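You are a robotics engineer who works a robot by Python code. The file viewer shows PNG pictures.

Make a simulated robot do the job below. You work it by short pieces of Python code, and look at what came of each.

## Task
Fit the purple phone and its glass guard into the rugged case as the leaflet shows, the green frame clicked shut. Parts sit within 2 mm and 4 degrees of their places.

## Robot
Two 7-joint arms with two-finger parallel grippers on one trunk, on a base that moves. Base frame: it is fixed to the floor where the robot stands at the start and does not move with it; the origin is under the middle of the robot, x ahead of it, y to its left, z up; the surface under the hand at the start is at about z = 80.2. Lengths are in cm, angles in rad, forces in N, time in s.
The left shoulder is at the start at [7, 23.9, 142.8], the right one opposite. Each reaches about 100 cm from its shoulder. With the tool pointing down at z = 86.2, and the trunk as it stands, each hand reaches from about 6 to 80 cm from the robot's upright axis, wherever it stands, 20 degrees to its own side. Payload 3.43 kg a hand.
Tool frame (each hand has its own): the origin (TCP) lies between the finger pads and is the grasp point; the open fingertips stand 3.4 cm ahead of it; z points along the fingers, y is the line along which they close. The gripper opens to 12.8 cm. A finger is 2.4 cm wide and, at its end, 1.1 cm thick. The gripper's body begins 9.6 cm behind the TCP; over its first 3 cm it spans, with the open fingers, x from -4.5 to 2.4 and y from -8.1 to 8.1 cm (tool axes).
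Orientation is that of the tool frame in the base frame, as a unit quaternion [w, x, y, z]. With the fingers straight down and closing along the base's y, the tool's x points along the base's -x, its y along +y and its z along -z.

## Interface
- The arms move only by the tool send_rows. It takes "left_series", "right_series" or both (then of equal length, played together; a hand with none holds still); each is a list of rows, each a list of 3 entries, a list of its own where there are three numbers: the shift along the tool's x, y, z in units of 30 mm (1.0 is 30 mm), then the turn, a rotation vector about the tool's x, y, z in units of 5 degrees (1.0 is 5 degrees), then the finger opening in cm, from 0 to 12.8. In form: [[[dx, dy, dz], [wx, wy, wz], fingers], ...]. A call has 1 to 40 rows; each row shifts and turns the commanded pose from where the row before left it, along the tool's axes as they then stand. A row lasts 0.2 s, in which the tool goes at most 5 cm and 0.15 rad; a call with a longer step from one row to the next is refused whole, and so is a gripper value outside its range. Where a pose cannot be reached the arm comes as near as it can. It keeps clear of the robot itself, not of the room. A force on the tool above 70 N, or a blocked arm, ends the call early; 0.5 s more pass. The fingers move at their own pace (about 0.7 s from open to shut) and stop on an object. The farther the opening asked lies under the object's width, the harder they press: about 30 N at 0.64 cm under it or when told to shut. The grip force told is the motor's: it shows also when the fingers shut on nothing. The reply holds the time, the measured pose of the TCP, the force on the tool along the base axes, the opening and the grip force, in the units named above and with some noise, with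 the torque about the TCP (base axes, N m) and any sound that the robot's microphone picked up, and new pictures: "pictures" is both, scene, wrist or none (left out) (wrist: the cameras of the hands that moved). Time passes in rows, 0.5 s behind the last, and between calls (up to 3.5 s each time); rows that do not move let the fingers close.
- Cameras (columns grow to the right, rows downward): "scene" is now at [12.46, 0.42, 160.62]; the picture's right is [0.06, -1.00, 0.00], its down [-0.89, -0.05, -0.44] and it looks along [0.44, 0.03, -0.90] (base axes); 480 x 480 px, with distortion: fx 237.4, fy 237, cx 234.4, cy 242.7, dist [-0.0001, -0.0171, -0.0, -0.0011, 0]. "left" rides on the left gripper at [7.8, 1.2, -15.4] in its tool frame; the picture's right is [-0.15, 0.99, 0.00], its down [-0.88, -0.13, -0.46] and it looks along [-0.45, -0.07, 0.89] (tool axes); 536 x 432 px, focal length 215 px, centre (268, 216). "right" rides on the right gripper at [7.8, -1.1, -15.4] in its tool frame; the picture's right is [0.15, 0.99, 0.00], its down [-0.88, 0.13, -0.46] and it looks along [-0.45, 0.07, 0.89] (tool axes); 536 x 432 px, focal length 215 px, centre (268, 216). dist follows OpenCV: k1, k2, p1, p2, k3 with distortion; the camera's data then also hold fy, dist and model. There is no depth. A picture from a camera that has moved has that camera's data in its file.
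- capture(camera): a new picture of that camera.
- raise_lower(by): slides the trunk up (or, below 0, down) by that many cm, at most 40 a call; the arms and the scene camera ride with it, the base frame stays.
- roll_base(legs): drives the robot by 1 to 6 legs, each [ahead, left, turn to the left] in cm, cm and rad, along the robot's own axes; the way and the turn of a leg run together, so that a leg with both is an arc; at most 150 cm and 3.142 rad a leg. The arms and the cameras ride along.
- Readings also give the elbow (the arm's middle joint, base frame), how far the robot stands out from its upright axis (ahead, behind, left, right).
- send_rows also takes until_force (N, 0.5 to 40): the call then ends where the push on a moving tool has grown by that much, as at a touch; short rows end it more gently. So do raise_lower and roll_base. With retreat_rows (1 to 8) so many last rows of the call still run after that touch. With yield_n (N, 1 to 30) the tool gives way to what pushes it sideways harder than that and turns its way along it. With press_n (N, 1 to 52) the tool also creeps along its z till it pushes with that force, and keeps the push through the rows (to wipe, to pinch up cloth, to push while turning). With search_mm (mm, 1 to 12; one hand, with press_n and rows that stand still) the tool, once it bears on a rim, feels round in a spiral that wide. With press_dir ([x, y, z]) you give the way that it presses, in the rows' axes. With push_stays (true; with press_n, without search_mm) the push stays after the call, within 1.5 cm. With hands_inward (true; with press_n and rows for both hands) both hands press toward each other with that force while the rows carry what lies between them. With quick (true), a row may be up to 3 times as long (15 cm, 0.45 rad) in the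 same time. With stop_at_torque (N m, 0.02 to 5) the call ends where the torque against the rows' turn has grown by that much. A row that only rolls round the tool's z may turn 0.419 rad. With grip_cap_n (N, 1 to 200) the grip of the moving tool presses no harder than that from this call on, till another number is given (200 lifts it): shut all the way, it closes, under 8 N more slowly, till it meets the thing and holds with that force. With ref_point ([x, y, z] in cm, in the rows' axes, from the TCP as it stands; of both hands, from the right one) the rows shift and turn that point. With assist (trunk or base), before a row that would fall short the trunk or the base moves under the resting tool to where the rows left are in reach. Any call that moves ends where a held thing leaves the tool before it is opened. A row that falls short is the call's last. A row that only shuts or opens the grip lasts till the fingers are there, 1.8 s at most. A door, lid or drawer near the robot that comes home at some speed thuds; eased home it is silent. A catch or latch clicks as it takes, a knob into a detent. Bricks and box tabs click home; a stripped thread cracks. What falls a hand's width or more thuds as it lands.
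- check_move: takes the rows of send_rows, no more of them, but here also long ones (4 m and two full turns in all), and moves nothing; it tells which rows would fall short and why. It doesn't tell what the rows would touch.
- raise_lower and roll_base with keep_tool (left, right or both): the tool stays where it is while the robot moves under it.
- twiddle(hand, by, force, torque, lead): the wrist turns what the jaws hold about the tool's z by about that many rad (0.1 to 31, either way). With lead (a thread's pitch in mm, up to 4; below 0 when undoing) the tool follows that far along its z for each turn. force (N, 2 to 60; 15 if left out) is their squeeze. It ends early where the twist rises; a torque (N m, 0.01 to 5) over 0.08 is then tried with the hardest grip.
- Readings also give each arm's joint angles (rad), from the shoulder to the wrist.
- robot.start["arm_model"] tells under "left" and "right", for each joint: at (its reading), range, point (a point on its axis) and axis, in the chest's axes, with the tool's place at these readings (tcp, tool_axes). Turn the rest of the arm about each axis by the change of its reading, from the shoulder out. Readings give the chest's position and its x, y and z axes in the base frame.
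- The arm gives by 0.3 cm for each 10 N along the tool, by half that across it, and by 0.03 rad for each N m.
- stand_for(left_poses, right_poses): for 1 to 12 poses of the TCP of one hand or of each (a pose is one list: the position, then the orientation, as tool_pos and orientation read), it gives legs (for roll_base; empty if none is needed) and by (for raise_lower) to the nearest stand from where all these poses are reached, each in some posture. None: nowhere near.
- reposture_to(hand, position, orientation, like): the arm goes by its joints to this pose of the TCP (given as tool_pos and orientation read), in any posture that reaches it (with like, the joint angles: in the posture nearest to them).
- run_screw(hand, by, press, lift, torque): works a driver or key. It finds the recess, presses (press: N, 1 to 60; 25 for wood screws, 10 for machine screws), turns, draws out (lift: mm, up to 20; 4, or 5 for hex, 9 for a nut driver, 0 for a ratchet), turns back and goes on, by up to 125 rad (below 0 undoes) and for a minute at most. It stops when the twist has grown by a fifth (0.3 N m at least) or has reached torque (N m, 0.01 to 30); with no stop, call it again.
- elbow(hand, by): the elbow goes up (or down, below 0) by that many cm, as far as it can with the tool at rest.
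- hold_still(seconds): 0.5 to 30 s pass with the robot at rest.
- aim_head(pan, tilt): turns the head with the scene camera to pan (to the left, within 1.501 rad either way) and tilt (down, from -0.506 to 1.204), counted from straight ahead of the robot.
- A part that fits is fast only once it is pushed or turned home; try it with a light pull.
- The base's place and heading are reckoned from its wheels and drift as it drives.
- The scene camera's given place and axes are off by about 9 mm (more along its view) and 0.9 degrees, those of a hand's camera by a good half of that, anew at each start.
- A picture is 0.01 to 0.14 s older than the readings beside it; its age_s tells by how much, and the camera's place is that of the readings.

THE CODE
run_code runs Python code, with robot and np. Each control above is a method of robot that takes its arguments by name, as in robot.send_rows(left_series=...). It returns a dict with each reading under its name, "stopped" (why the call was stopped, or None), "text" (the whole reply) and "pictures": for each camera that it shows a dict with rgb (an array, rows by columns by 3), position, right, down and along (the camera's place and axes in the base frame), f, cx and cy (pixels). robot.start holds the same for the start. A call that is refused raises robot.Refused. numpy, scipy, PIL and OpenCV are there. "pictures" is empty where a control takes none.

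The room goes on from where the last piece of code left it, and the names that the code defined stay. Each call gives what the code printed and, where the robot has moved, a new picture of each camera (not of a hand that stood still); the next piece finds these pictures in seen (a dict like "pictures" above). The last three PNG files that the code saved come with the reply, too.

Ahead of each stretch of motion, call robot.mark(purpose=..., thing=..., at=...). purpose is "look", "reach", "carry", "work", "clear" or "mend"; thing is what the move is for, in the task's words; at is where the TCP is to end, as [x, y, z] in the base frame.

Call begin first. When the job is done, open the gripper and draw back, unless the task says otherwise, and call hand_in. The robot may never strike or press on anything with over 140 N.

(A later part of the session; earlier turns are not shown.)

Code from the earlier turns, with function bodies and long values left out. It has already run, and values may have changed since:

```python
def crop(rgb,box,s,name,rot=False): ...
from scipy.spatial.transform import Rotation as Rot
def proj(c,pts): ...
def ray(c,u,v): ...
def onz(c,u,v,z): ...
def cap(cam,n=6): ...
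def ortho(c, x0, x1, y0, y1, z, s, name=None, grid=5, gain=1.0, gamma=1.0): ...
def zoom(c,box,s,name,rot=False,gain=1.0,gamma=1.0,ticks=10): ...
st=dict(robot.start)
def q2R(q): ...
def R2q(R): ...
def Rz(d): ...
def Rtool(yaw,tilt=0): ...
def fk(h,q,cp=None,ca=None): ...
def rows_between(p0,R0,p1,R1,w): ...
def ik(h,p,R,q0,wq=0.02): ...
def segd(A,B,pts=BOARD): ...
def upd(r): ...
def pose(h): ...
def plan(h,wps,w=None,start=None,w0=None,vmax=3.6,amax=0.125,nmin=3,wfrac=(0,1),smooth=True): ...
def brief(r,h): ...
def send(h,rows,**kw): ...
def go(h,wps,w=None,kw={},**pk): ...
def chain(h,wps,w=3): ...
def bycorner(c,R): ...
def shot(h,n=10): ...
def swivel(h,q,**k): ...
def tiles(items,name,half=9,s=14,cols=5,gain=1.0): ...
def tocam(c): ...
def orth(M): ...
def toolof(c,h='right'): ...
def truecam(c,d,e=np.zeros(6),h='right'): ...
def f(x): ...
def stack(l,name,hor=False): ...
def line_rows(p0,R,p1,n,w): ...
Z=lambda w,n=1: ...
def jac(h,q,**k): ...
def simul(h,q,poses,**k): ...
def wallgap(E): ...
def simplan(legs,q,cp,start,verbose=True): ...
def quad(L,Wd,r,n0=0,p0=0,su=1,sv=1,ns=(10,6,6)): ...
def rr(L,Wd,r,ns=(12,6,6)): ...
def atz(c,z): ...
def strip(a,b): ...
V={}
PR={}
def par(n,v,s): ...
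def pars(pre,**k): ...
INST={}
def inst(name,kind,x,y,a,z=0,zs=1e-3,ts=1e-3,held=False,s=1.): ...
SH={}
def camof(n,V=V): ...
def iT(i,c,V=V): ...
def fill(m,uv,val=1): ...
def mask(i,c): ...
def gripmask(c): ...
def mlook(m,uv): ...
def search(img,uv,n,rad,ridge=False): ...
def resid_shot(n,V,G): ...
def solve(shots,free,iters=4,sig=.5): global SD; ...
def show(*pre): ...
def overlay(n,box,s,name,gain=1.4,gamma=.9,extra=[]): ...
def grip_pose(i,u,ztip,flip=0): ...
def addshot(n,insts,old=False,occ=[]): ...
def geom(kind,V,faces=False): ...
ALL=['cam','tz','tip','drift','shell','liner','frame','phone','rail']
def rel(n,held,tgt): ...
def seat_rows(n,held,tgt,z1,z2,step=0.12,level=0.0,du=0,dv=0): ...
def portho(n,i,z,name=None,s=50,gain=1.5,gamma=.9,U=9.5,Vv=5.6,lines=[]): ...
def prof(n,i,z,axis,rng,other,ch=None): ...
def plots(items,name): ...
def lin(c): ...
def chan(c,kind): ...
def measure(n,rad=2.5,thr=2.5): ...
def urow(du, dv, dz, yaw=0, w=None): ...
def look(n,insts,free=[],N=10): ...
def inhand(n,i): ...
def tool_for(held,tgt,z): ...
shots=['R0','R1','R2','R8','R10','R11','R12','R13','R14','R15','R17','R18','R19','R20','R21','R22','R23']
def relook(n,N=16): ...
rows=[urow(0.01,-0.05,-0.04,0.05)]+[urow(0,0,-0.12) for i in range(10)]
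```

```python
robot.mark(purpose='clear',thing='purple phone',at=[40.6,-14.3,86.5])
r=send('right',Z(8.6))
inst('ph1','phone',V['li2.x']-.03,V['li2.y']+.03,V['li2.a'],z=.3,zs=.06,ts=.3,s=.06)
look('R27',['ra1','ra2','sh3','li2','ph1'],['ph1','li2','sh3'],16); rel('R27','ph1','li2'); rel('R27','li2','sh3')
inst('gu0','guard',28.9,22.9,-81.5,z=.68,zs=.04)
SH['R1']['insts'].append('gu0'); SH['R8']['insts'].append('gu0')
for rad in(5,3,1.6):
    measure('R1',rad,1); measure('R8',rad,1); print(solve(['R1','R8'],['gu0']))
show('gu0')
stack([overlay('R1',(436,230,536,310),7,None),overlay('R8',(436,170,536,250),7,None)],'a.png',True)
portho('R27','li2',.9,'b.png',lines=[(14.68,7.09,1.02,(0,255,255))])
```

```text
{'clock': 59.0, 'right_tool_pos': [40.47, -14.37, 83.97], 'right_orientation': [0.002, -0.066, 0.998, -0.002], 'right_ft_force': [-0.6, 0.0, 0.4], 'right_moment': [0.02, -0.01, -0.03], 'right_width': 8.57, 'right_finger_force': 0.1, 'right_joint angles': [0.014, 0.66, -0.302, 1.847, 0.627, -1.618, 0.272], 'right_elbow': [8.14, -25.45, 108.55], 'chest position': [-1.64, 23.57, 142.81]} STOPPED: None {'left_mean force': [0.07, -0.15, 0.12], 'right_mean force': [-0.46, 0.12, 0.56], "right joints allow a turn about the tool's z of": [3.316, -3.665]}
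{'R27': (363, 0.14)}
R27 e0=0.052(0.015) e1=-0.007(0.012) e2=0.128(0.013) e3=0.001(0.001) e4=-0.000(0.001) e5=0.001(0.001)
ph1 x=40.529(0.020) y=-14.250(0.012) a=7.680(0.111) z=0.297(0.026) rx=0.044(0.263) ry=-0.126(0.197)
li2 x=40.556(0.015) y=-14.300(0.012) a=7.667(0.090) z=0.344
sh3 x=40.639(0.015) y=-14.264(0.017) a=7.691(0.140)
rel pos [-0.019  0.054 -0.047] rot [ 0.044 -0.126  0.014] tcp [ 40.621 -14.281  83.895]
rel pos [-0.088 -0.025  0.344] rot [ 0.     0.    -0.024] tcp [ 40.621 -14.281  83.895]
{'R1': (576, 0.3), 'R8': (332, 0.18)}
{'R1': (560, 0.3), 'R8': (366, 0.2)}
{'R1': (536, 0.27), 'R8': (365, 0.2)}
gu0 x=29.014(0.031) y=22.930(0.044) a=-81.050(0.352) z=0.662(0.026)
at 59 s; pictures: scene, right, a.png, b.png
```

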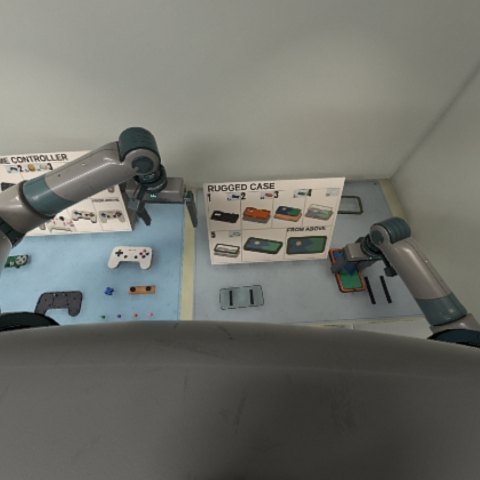

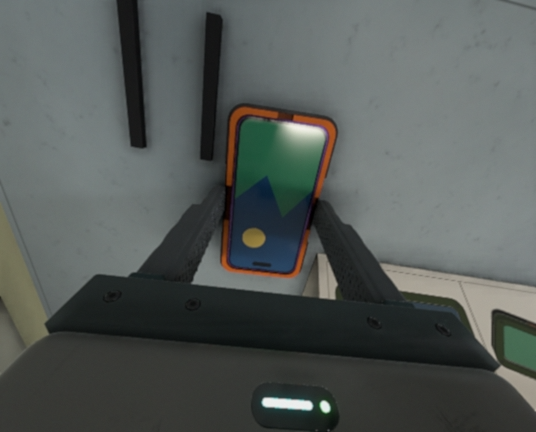

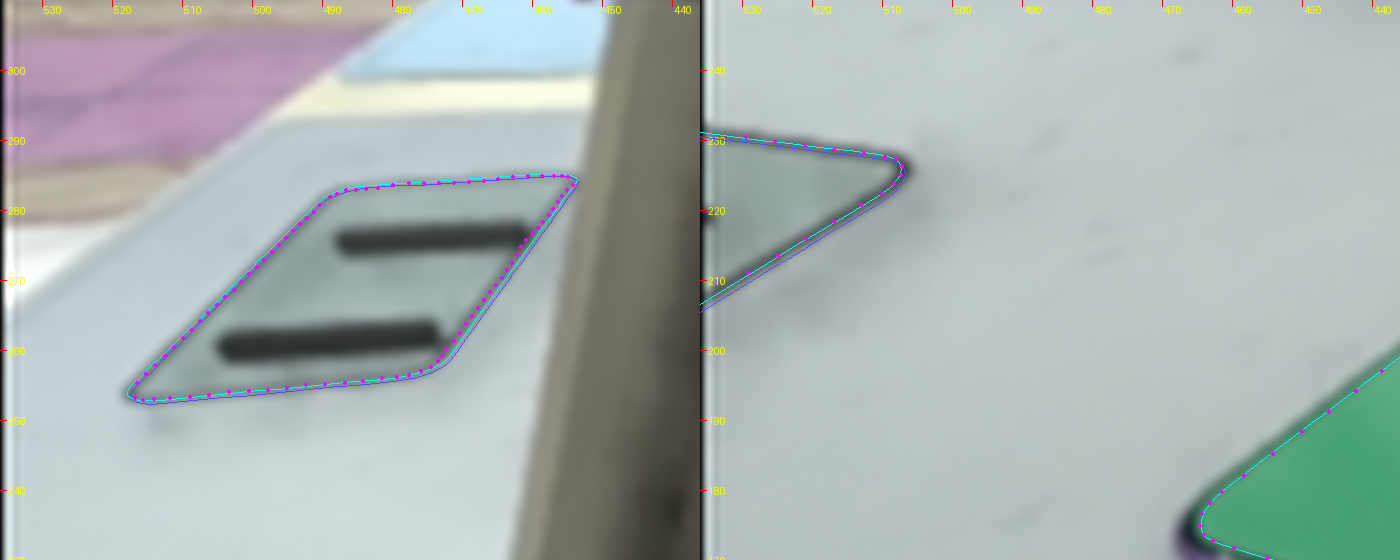

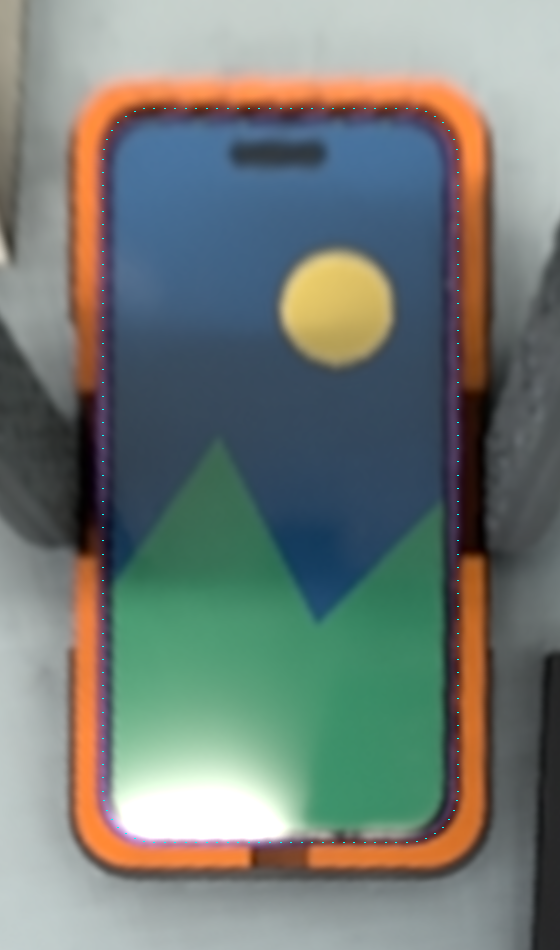

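```python
robot.mark(purpose='reach',thing='glass guard',at=[29,22.9,84.1])
c=camof('R27'); tg=grip_pose('gu0',0,1.9)
wp=[(c['tp']+[0,0,2.2],c['tR']),([35.5,-4,86.8],Rtool(-22)),(tg[0]+[0.3,-2.5,0.8],Rz(5)@tg[1]),tg]
simplan([('l',wp)],st['right_joint angles'],np.array(st['chest position']),pose('right'))
go('right',wp,start=(c['tp'],c['tR']),vmax=2.6)
PR['gu0.x']=(29,1); PR['gu0.y']=(22.9,1)
look('R28',['gu0'],['gu0','guard'],16)
overlay('R28',(180,70,390,300),4.5,'a.png'); portho('R28','gu0',.1,'b.png',gain=1.3)
```

```text
l          n=15 wallgap 14.2 elbow z 100 board 19.1 j6 -1.97 [-0.22 -0.22 -0.49  1.99 -0.31 -1.88  1.77] err 0.0
{'clock': 64.0, 'right_tool_pos': [29.02, 22.95, 85.77], 'right_orientation': [-0.002, 0.649, 0.76, -0.004], 'right_ft_force': [0.2, 0.3, 0.2], 'right_moment': [0.04, -0.01, 0.02], 'right_width': 8.57, 'right_finger_force': 0.0, 'right_joint angles': [-0.178, -0.136, -0.567, 2.005, -0.22, -1.923, 1.883], 'right_elbow': [-0.12, 7.01, 100.86], 'chest position': [-1.86, 23.91, 142.9]} STOPPED: None {"right joints allow a turn about the tool's z of": [0.0, -6.283]}
rows 19 err [0.01 0.02 0.22] [-0.2   0.47  0.06]
{'R28': (96, 0.07)}
R28 e0=-0.002(0.090) e1=0.000(0.090) e2=0.023(0.088) e3=-0.000(0.001) e4=-0.000(0.001) e5=0.000(0.001)
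gu0 x=29.202(0.091) y=22.850(0.098) a=-81.934(0.126) z=0.675(0.040)
guard L=14.363(0.073) W=6.783(0.036) r=0.857(0.040) H=0.099(0.020) bias=0.000(0.200)
at 64 s; pictures: scene, right, a.png, b.png
```

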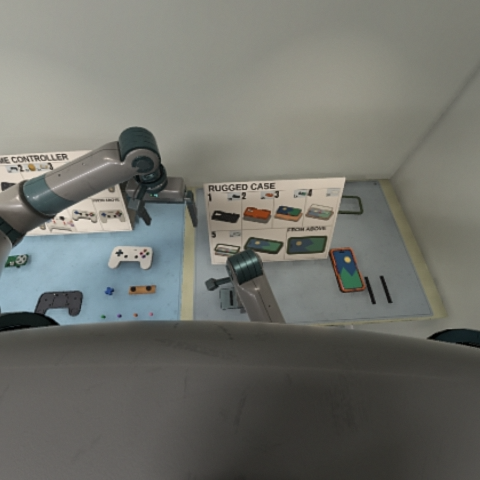

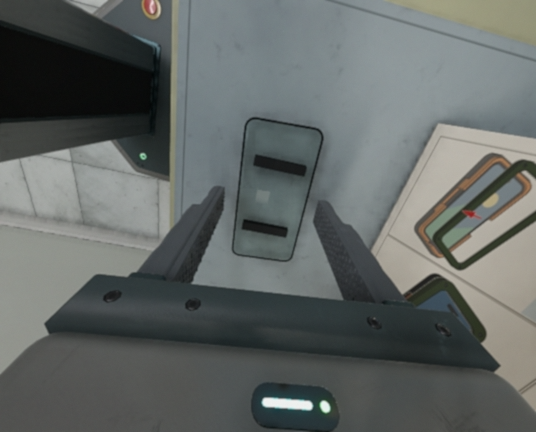

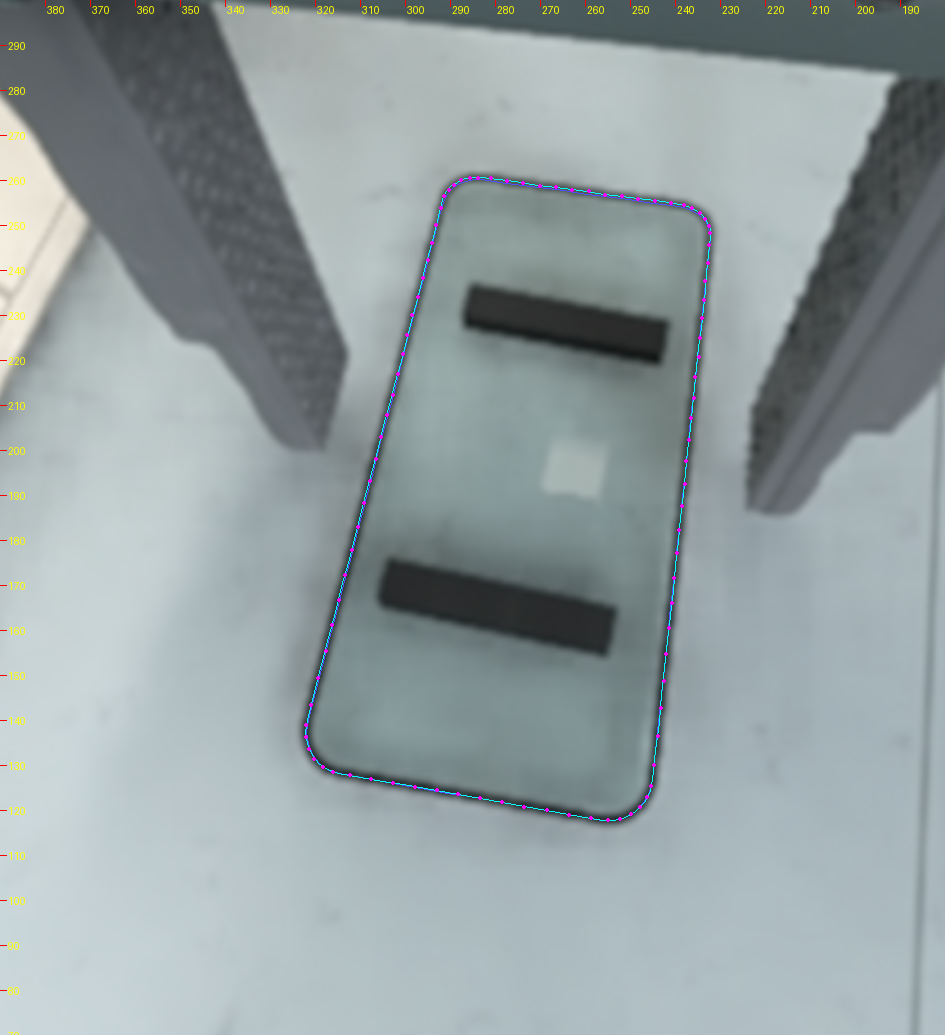

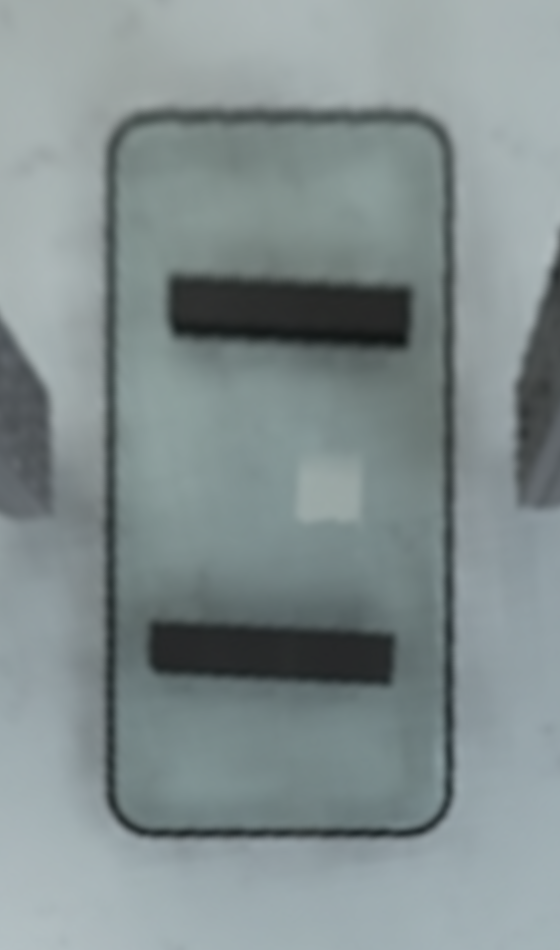

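```python
PR['gu0.z']=(.68,.3)
for rad in (2.5,1.6):
    for n in['R1','R8','R28']: measure(n,rad,1.5)
    print(solve(['R1','R8','R28'],['gu0','guard']))
show('gu0','guard','R28'); print(inhand('R28','gu0'), camof('R28')['tp'])
plots([('far strip',prof('R28','gu0',0,'u',(1.8,4.4),(-.5,.5))),('near strip',prof('R28','gu0',0,'u',(-4.8,-2.4),(-.5,.5))),('near edge',prof('R28','gu0',0.1,'u',(-7.8,-6.6),(-2,2))),('left',prof('R28','gu0',0.1,'v',(2.8,4),(-6,-4.5))),('right',prof('R28','gu0',0.1,'v',(-4,-2.8),(-6,-4.5))),('far edge',prof('R28','gu0',0.1,'u',(6.5,7.9),(-2,2)))],'a.png')
zoom(R28,(400,140,536,290),7,'b.png',True,gain=1.3)
```

```text
{'R1': (537, 0.22), 'R8': (365, 0.2), 'R28': (96, 0.08)}
{'R1': (524, 0.22), 'R8': (365, 0.2), 'R28': (96, 0.08)}
gu0 x=29.152(0.025) y=22.753(0.043) a=-81.839(0.114) z=0.707(0.033)
guard L=14.331(0.044) W=6.765(0.022) r=0.852(0.037) H=0.100(0.020) bias=0.000(0.200)
R28 e0=-0.046(0.031) e1=-0.111(0.057) e2=0.010(0.061) e3=-0.000(0.001) e4=0.000(0.001) e5=0.001(0.001)
(array([ 0.009,  0.176, -4.649]), array([ 0.474,  0.079, -0.787])) [29.014 22.746 85.609]
at 64 s; pictures: a.png, b.png
```

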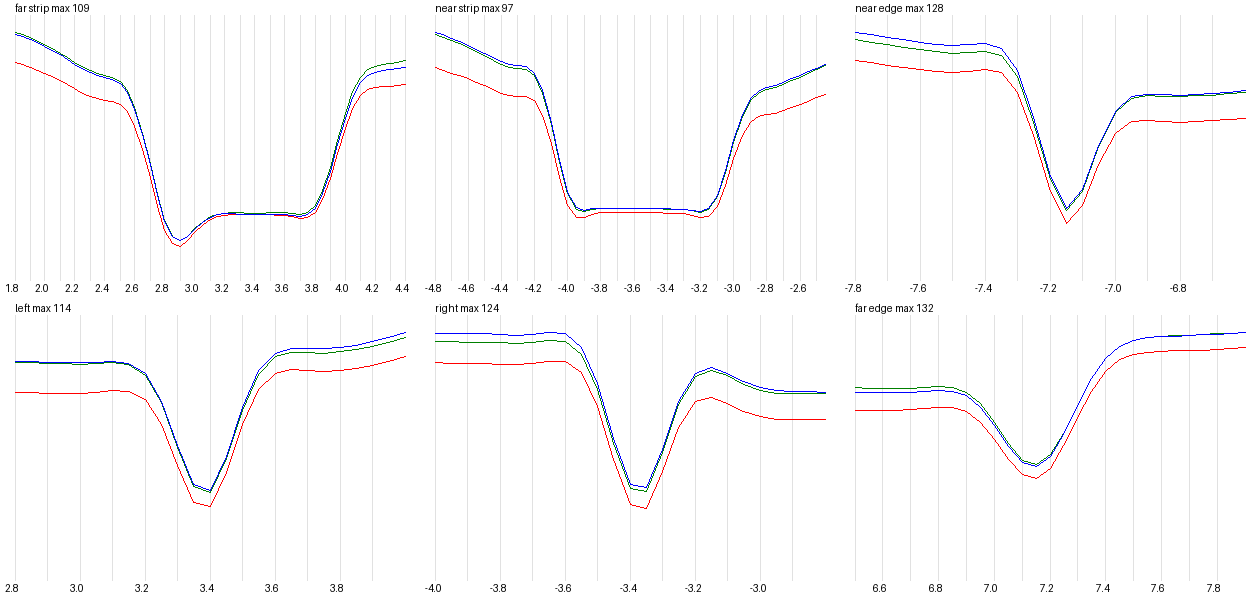

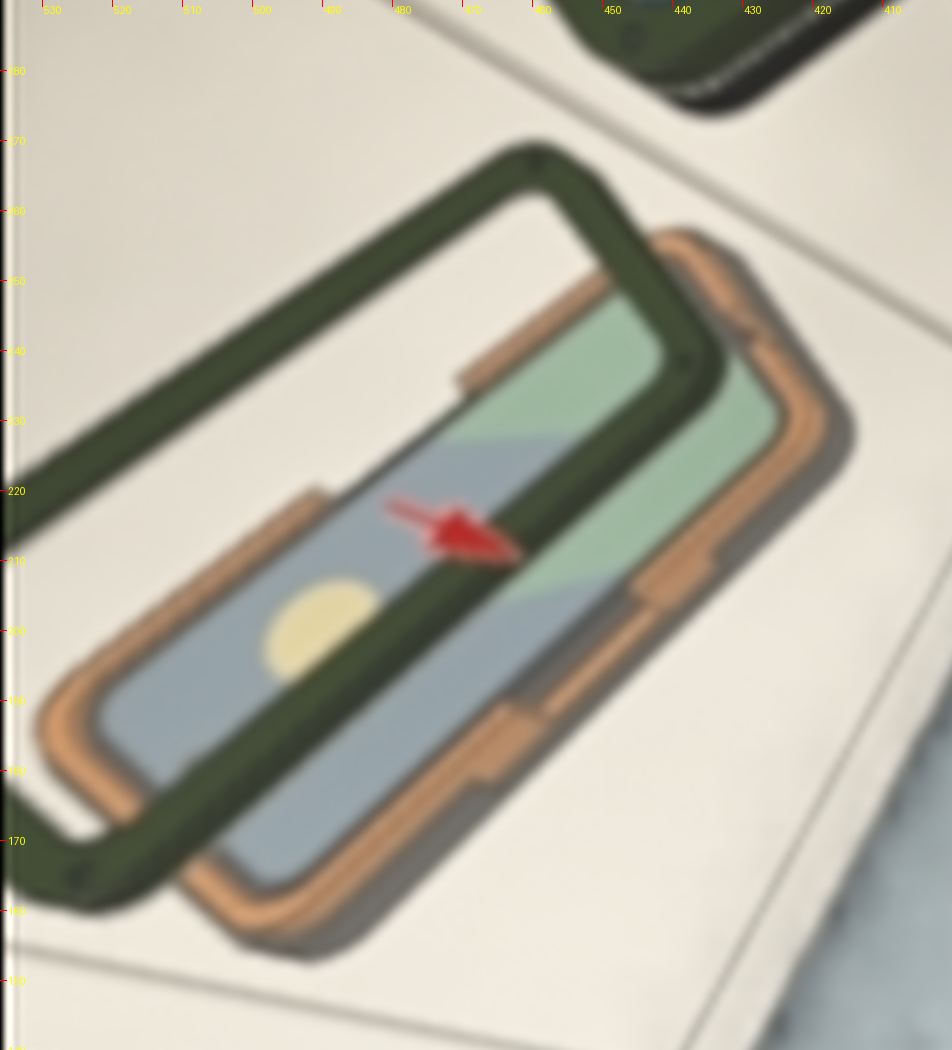

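```python
c=camof('R28'); tg=grip_pose('gu0',0,0.52)
Rs_=Rot.from_rotvec(np.radians([0.1,-0.23,0])).as_matrix()@c['tR']
go('right',[tg],w=7.9,start=(c['tp'],Rs_),vmax=0.8,kw=dict(until_force=3))
look('R29',['gu0'],[],16); t,e=inhand('R29','gu0'); print(t,e)
if abs(t[0])<.3 and abs(t[1])<.25 and -3.3<t[2]<-3.05:
    r=send('right',Z(0.0),grip_cap_n=6)
    inst('guH','guard',t[0],0,0,z=t[2],zs=.08,ts=.5,held=True,s=.2)
    look('R30',['guH'],['guH'],16)
    zoom(R30,(190,80,380,300),5,'b.png',True,gain=1.3)
```

```text
{'clock': 65.4, 'right_tool_pos': [29.03, 22.89, 84.27], 'right_orientation': [-0.003, 0.653, 0.757, 0.001], 'right_ft_force': [0.2, -0.5, 0.2], 'right_moment': [0.03, -0.03, 0.02], 'right_width': 7.88, 'right_finger_force': 0.0, 'right_joint angles': [-0.187, -0.133, -0.555, 1.976, -0.215, -1.873, 1.89], 'right_elbow': [-0.35, 7.32, 100.74], 'chest position': [-1.86, 23.91, 142.9]} STOPPED: None {"right joints allow a turn about the tool's z of": [0.0, -6.283]}
rows 4 err [-0.12  0.14  0.1 ] [0.31 0.18 0.28]
{'R29': (96, 0.09)}
R29 e0=0.099(0.008) e1=-0.063(0.010) e2=-0.040(0.019) e3=-0.000(0.001) e4=-0.000(0.001) e5=-0.000(0.001)
[ 0.021  0.039 -3.238] [ 0.07  -0.233 -0.151]
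{'clock': 66.4, 'right_tool_pos': [29.13, 22.73, 84.18], 'right_orientation': [-0.002, 0.653, 0.757, 0.0], 'right_ft_force': [0.5, 0.4, 0.5], 'right_moment': [0.02, 0.0, 0.01], 'right_width': 6.96, 'right_finger_force': 7.9, 'right_joint angles': [-0.187, -0.131, -0.555, 1.976, -0.215, -1.874, 1.89], 'right_elbow': [-0.35, 7.32, 100.74], 'chest position': [-1.86, 23.9, 142.9]} STOPPED: None {'left_mean force': [-0.08, -0.03, 0.37], 'right_mean force': [0.24, 0.27, 0.12], "right joints allow a turn about the tool's z of": [0.0, -6.283]}
{'R30': (83, 0.08)}
R30 e0=0.000(0.090) e1=0.000(0.090) e2=0.000(0.090) e3=0.000(0.002) e4=0.000(0.002) e5=0.000(0.002)
guH x=-0.028(0.009) y=-0.008(0.008) a=-0.022(0.089) z=-3.201(0.027) rx=-0.312(0.368) ry=-0.166(0.219)
at 66 s; pictures: scene, right, b.png
```

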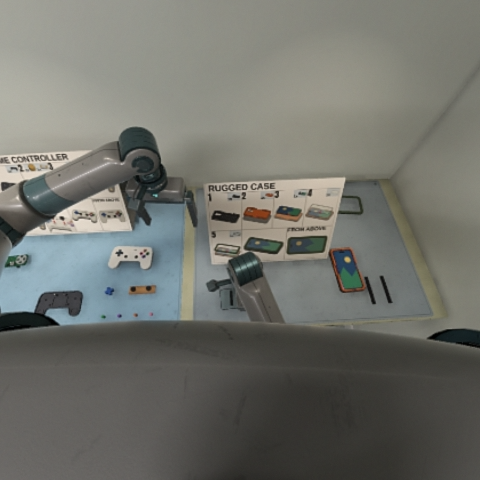

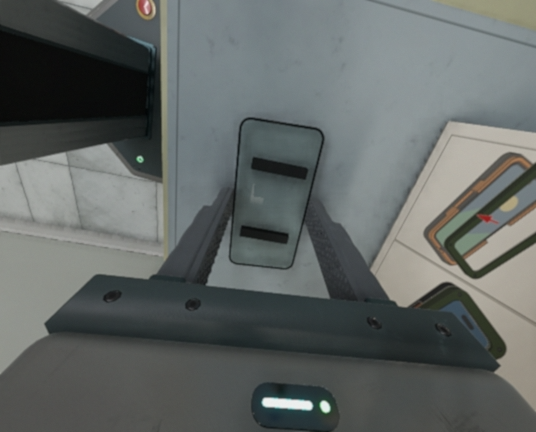

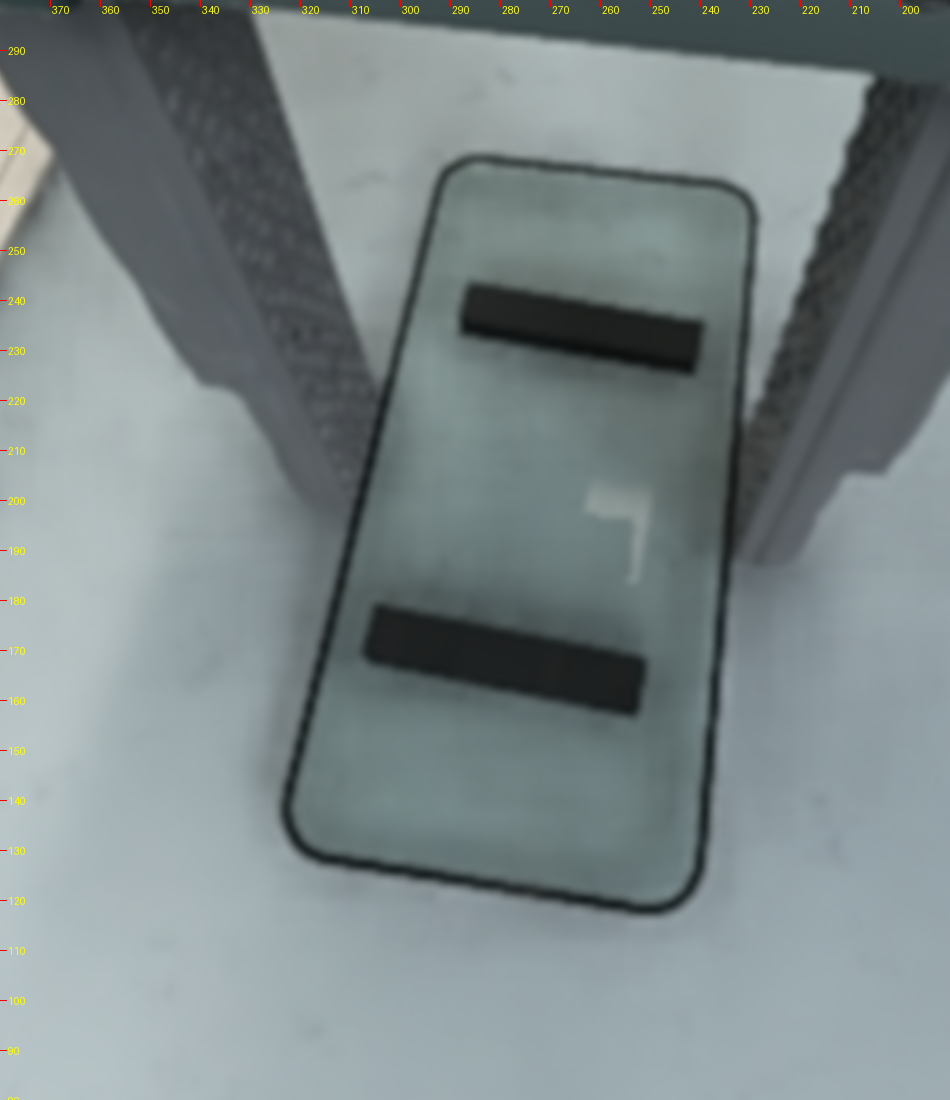

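```python
robot.mark(purpose='carry',thing='glass guard',at=[40.55,-14.25,84.9])
c=camof('R29'); tg=tool_for('guH','ph1',1.65)
wp=[(c['tp']+[0,0,2.4],Rz(1)@c['tR']),([35.3,-3.5,87.2],Rtool(-24)),(tg[0]+[-0.5,0.9,1.1],Rz(-3)@tg[1]),tg]
simplan([('l',wp)],st['right_joint angles'],np.array(st['chest position']),pose('right'))
go('right',wp,start=(c['tp'],c['tR']),vmax=2.4)
look('R31',['ra1','ra2','sh3','li2'],[],16); SH['R31']['occ']=['guH']; measure('R31',1.6); print(solve(['R31'],[])); rel('R31','guH','ph1')
overlay('R31',(130,20,400,300),4,'a.png',extra=['guH']); zoom(R31,(190,70,380,300),5,'b.png',True,gain=1.5)
```

```text
l          n=16 wallgap 12.0 elbow z 100 board 19.1 j6 -1.99 [ 0.07  0.74 -0.4   1.86  0.71 -1.59  0.35] err 0.0
{'clock': 72.0, 'right_tool_pos': [40.61, -14.08, 85.62], 'right_orientation': [0.002, -0.067, 0.998, 0.001], 'right_ft_force': [-0.5, 0.6, -0.7], 'right_moment': [0.01, -0.01, 0.0], 'right_width': 6.96, 'right_finger_force': 7.5, 'right_joint angles': [0.058, 0.75, -0.401, 1.887, 0.705, -1.588, 0.37], 'right_elbow': [9.5, -28.62, 111.22], 'chest position': [-1.82, 23.65, 143.16]} STOPPED: None {"right joints allow a turn about the tool's z of": [3.665, -3.84]}
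rows 21 err [0.05 0.16 0.22] [ 0.13 -0.22 -0.02]
{'R31': (244, 0.18)}
R31 e0=0.024(0.008) e1=-0.016(0.010) e2=0.021(0.020) e3=0.001(0.001) e4=-0.001(0.001) e5=-0.001(0.001)
{'R31': (221, 0.15)}
rel pos [0.006 0.181 1.774] rot [-0.286 -0.207 -0.156] tcp [ 40.525 -14.065  85.523]
at 72 s; pictures: scene, right, a.png, b.png
```

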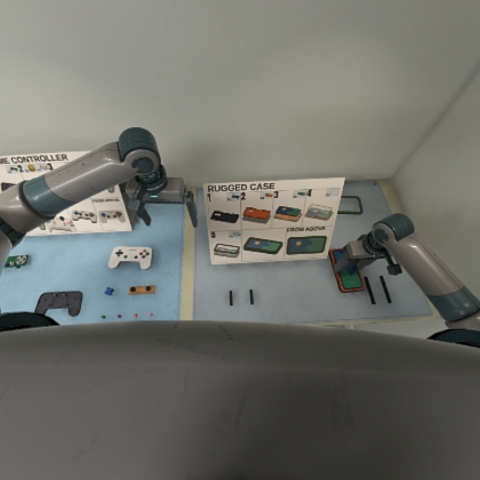

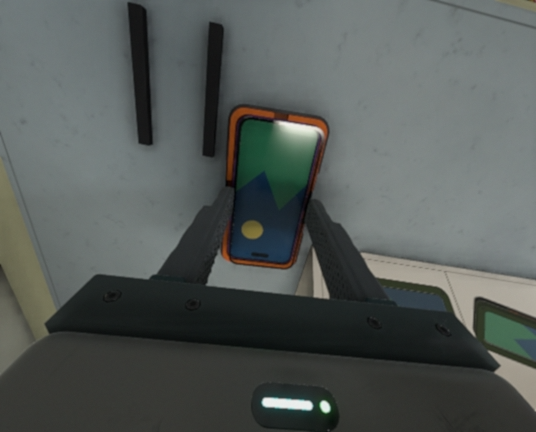

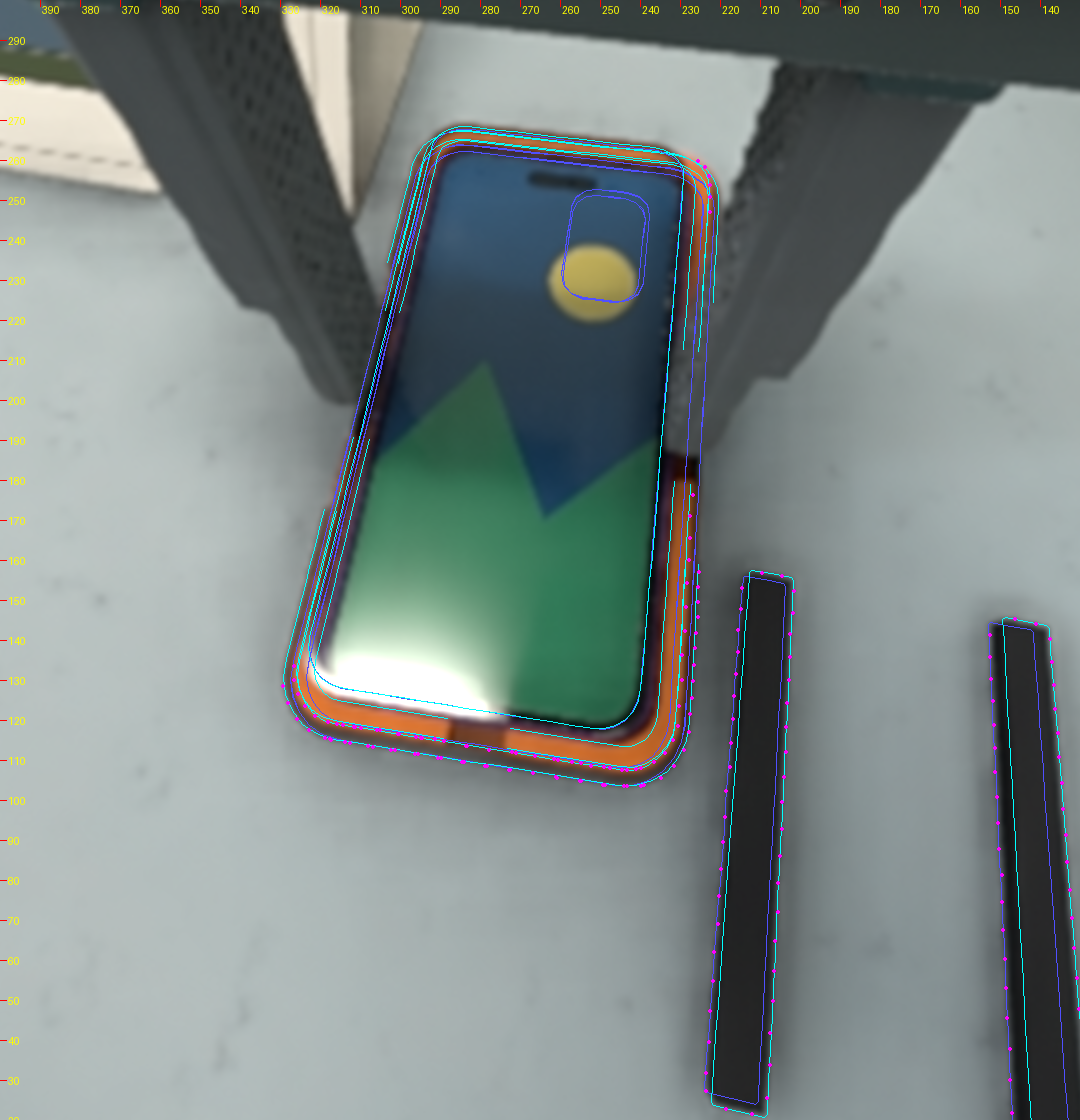

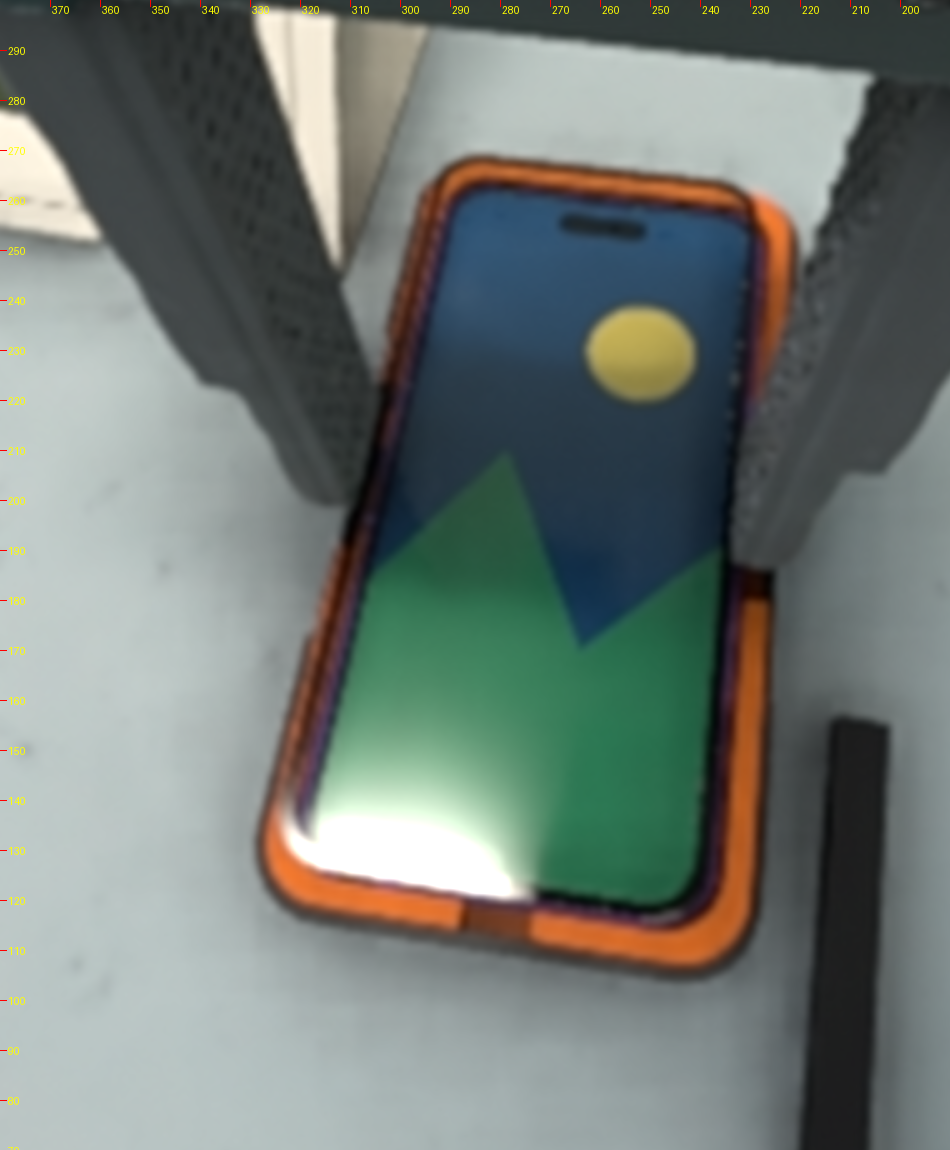

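```python
rows=[urow(0.01,-0.11,-0.15,0.08),urow(0,-0.10,-0.18,0.07),urow(0,0,-0.15),urow(0,0,-0.1),urow(0,0,-0.08)]
r=send('right',rows,until_force=2.5)
def lookg(n):
    globals()[n]=shot('right',16); addshot(n,['ra1','ra2','sh3','li2'],occ=['guH'])
    for rad in(3.5,2.2,1.6): measure(n,rad); s_=solve([n],[])
    print(s_); show(n); rel(n,'guH','ph1')
lookg('R32')
zoom(R32,(190,70,380,300),5,'b.png',True,gain=1.5); portho('R32','li2',.95,'a.png',lines=[(14.33,6.77,.85,(0,255,255))])
```

```text
{'clock': 73.4, 'right_tool_pos': [40.58, -14.29, 84.77], 'right_orientation': [0.001, -0.067, 0.998, 0.001], 'right_ft_force': [-0.7, -0.6, -0.4], 'right_moment': [0.0, -0.02, -0.02], 'right_width': 6.96, 'right_finger_force': 7.9, 'right_joint angles': [0.054, 0.747, -0.405, 1.868, 0.7, -1.573, 0.361], 'right_elbow': [9.64, -28.62, 111.17], 'chest position': [-1.81, 23.65, 143.16]} STOPPED: None {"right joints allow a turn about the tool's z of": [3.665, -3.84]}
{'R32': (254, 0.15)}
R32 e0=0.070(0.007) e1=0.023(0.008) e2=0.023(0.014) e3=0.001(0.001) e4=-0.001(0.001) e5=0.000(0.001)
rel pos [-0.005  0.021  1.089] rot [-0.282 -0.189 -0.126] tcp [ 40.538 -14.225  84.839]
at 73 s; pictures: scene, right, b.png, a.png
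```

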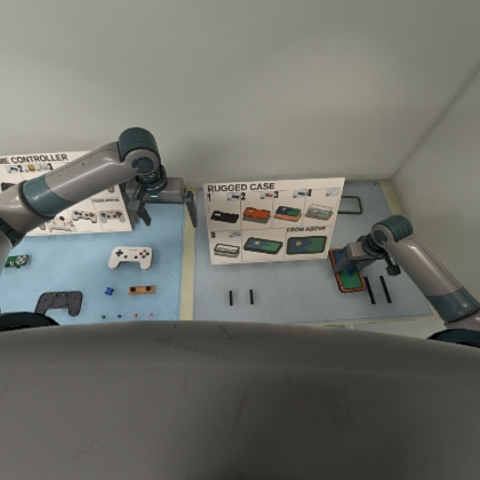

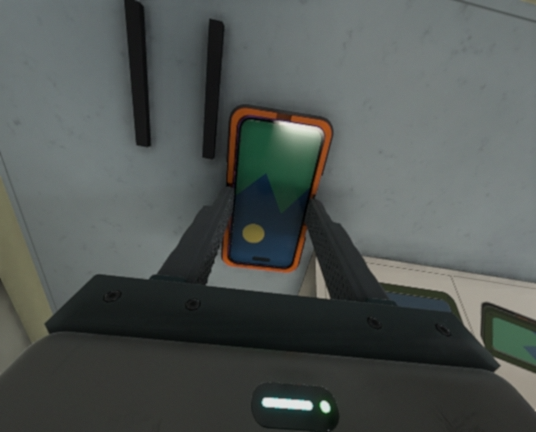

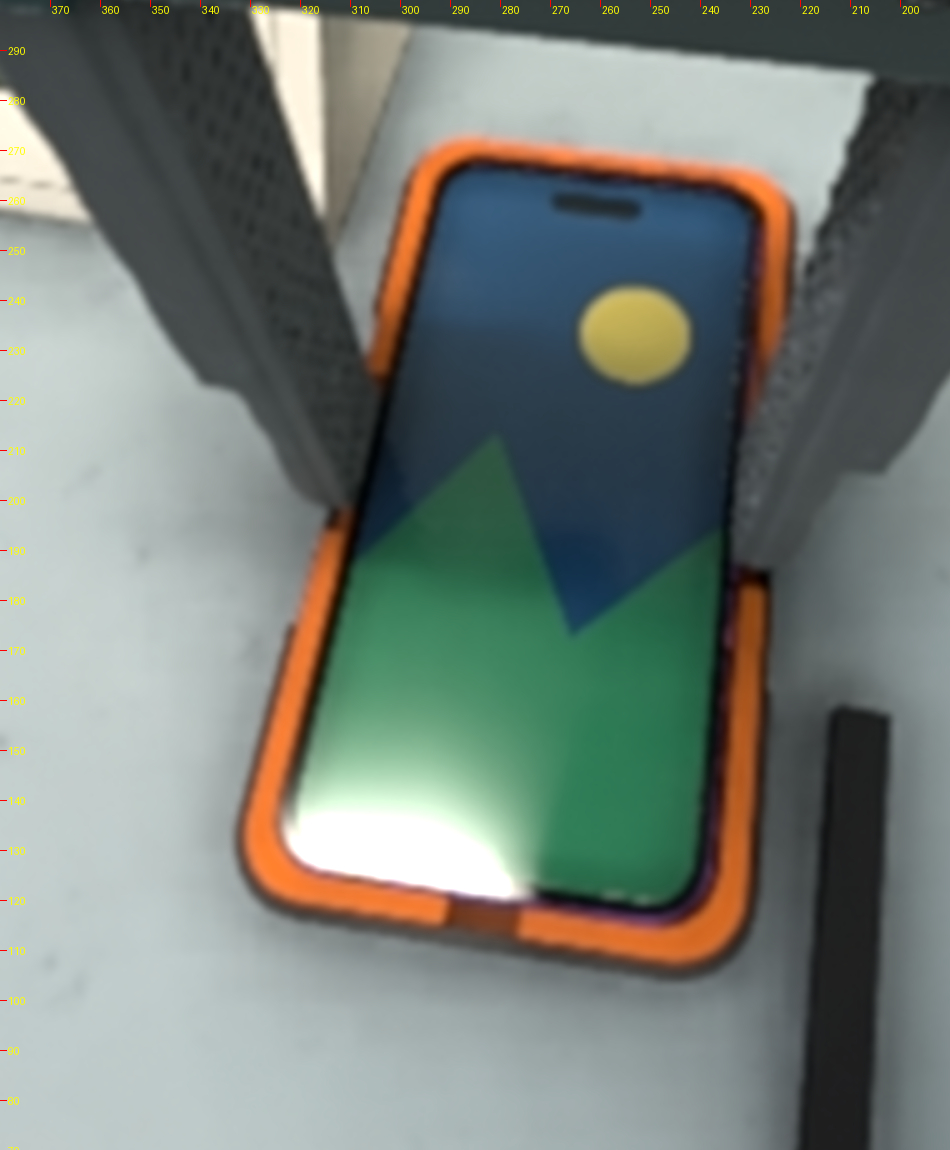

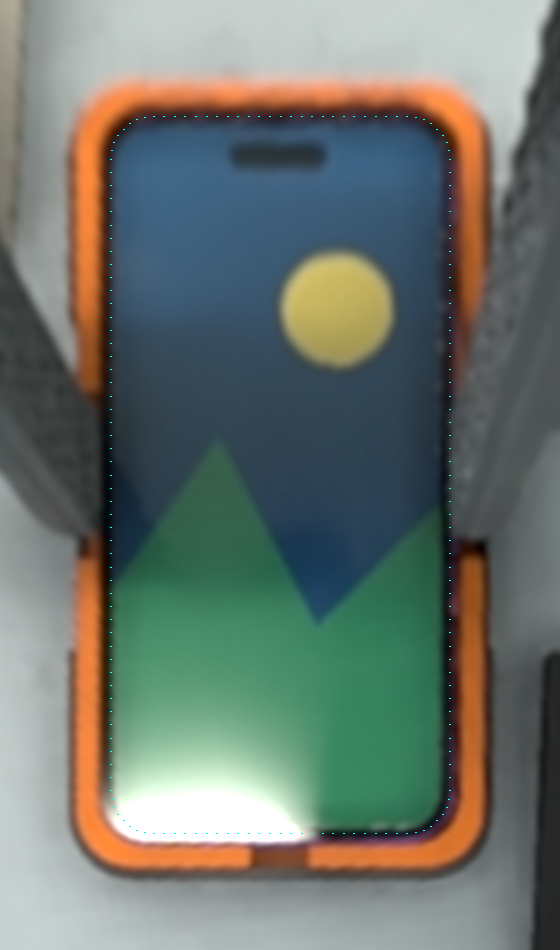

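```python
robot.mark(purpose='clear',thing='glass guard',at=[40.55,-14.25,87])
r=send('right',Z(7.9))
look('R33',['ra1','ra2','sh3','li2'],[],20)
stack([portho('R27','li2',.9),portho('R33','li2',.9)],'a.png',True)
it=[]
for n in['R27','R33']:
    it+=[(n+' near',prof(n,'li2',.9,'u',(-8,-6.5),(-2.4,-1.))),(n+' far',prof(n,'li2',.9,'u',(6.5,8),(-2.4,-1.2))),(n+' left near',prof(n,'li2',.9,'v',(2.8,4.2),(-4,-2))),(n+' right near',prof(n,'li2',.9,'v',(-4.2,-2.8),(-6,-3))),(n+' left far',prof(n,'li2',.9,'v',(2.8,4.2),(3,6))),(n+' right far',prof(n,'li2',.9,'v',(-4.2,-2.8),(3,6)))]
plots(it,'b.png')
```

```text
{'clock': 73.9, 'right_tool_pos': [40.56, -14.32, 84.76], 'right_orientation': [0.001, -0.067, 0.998, 0.001], 'right_ft_force': [-0.3, 0.1, -0.8], 'right_moment': [0.0, 0.02, 0.01], 'right_width': 7.96, 'right_finger_force': 0.0, 'right_joint angles': [0.054, 0.747, -0.405, 1.868, 0.702, -1.573, 0.36], 'right_elbow': [9.64, -28.62, 111.17], 'chest position': [-1.81, 23.65, 143.16]} STOPPED: None {'left_mean force': [0.4, -0.08, 0.12], 'right_mean force': [-0.05, 0.16, 0.08], "right joints allow a turn about the tool's z of": [3.665, -3.84]}
{'R33': (271, 0.15)}
R33 e0=0.070(0.007) e1=0.021(0.008) e2=0.011(0.013) e3=0.001(0.001) e4=-0.001(0.001) e5=-0.000(0.001)
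at 74 s; pictures: scene, right, a.png, b.png
```

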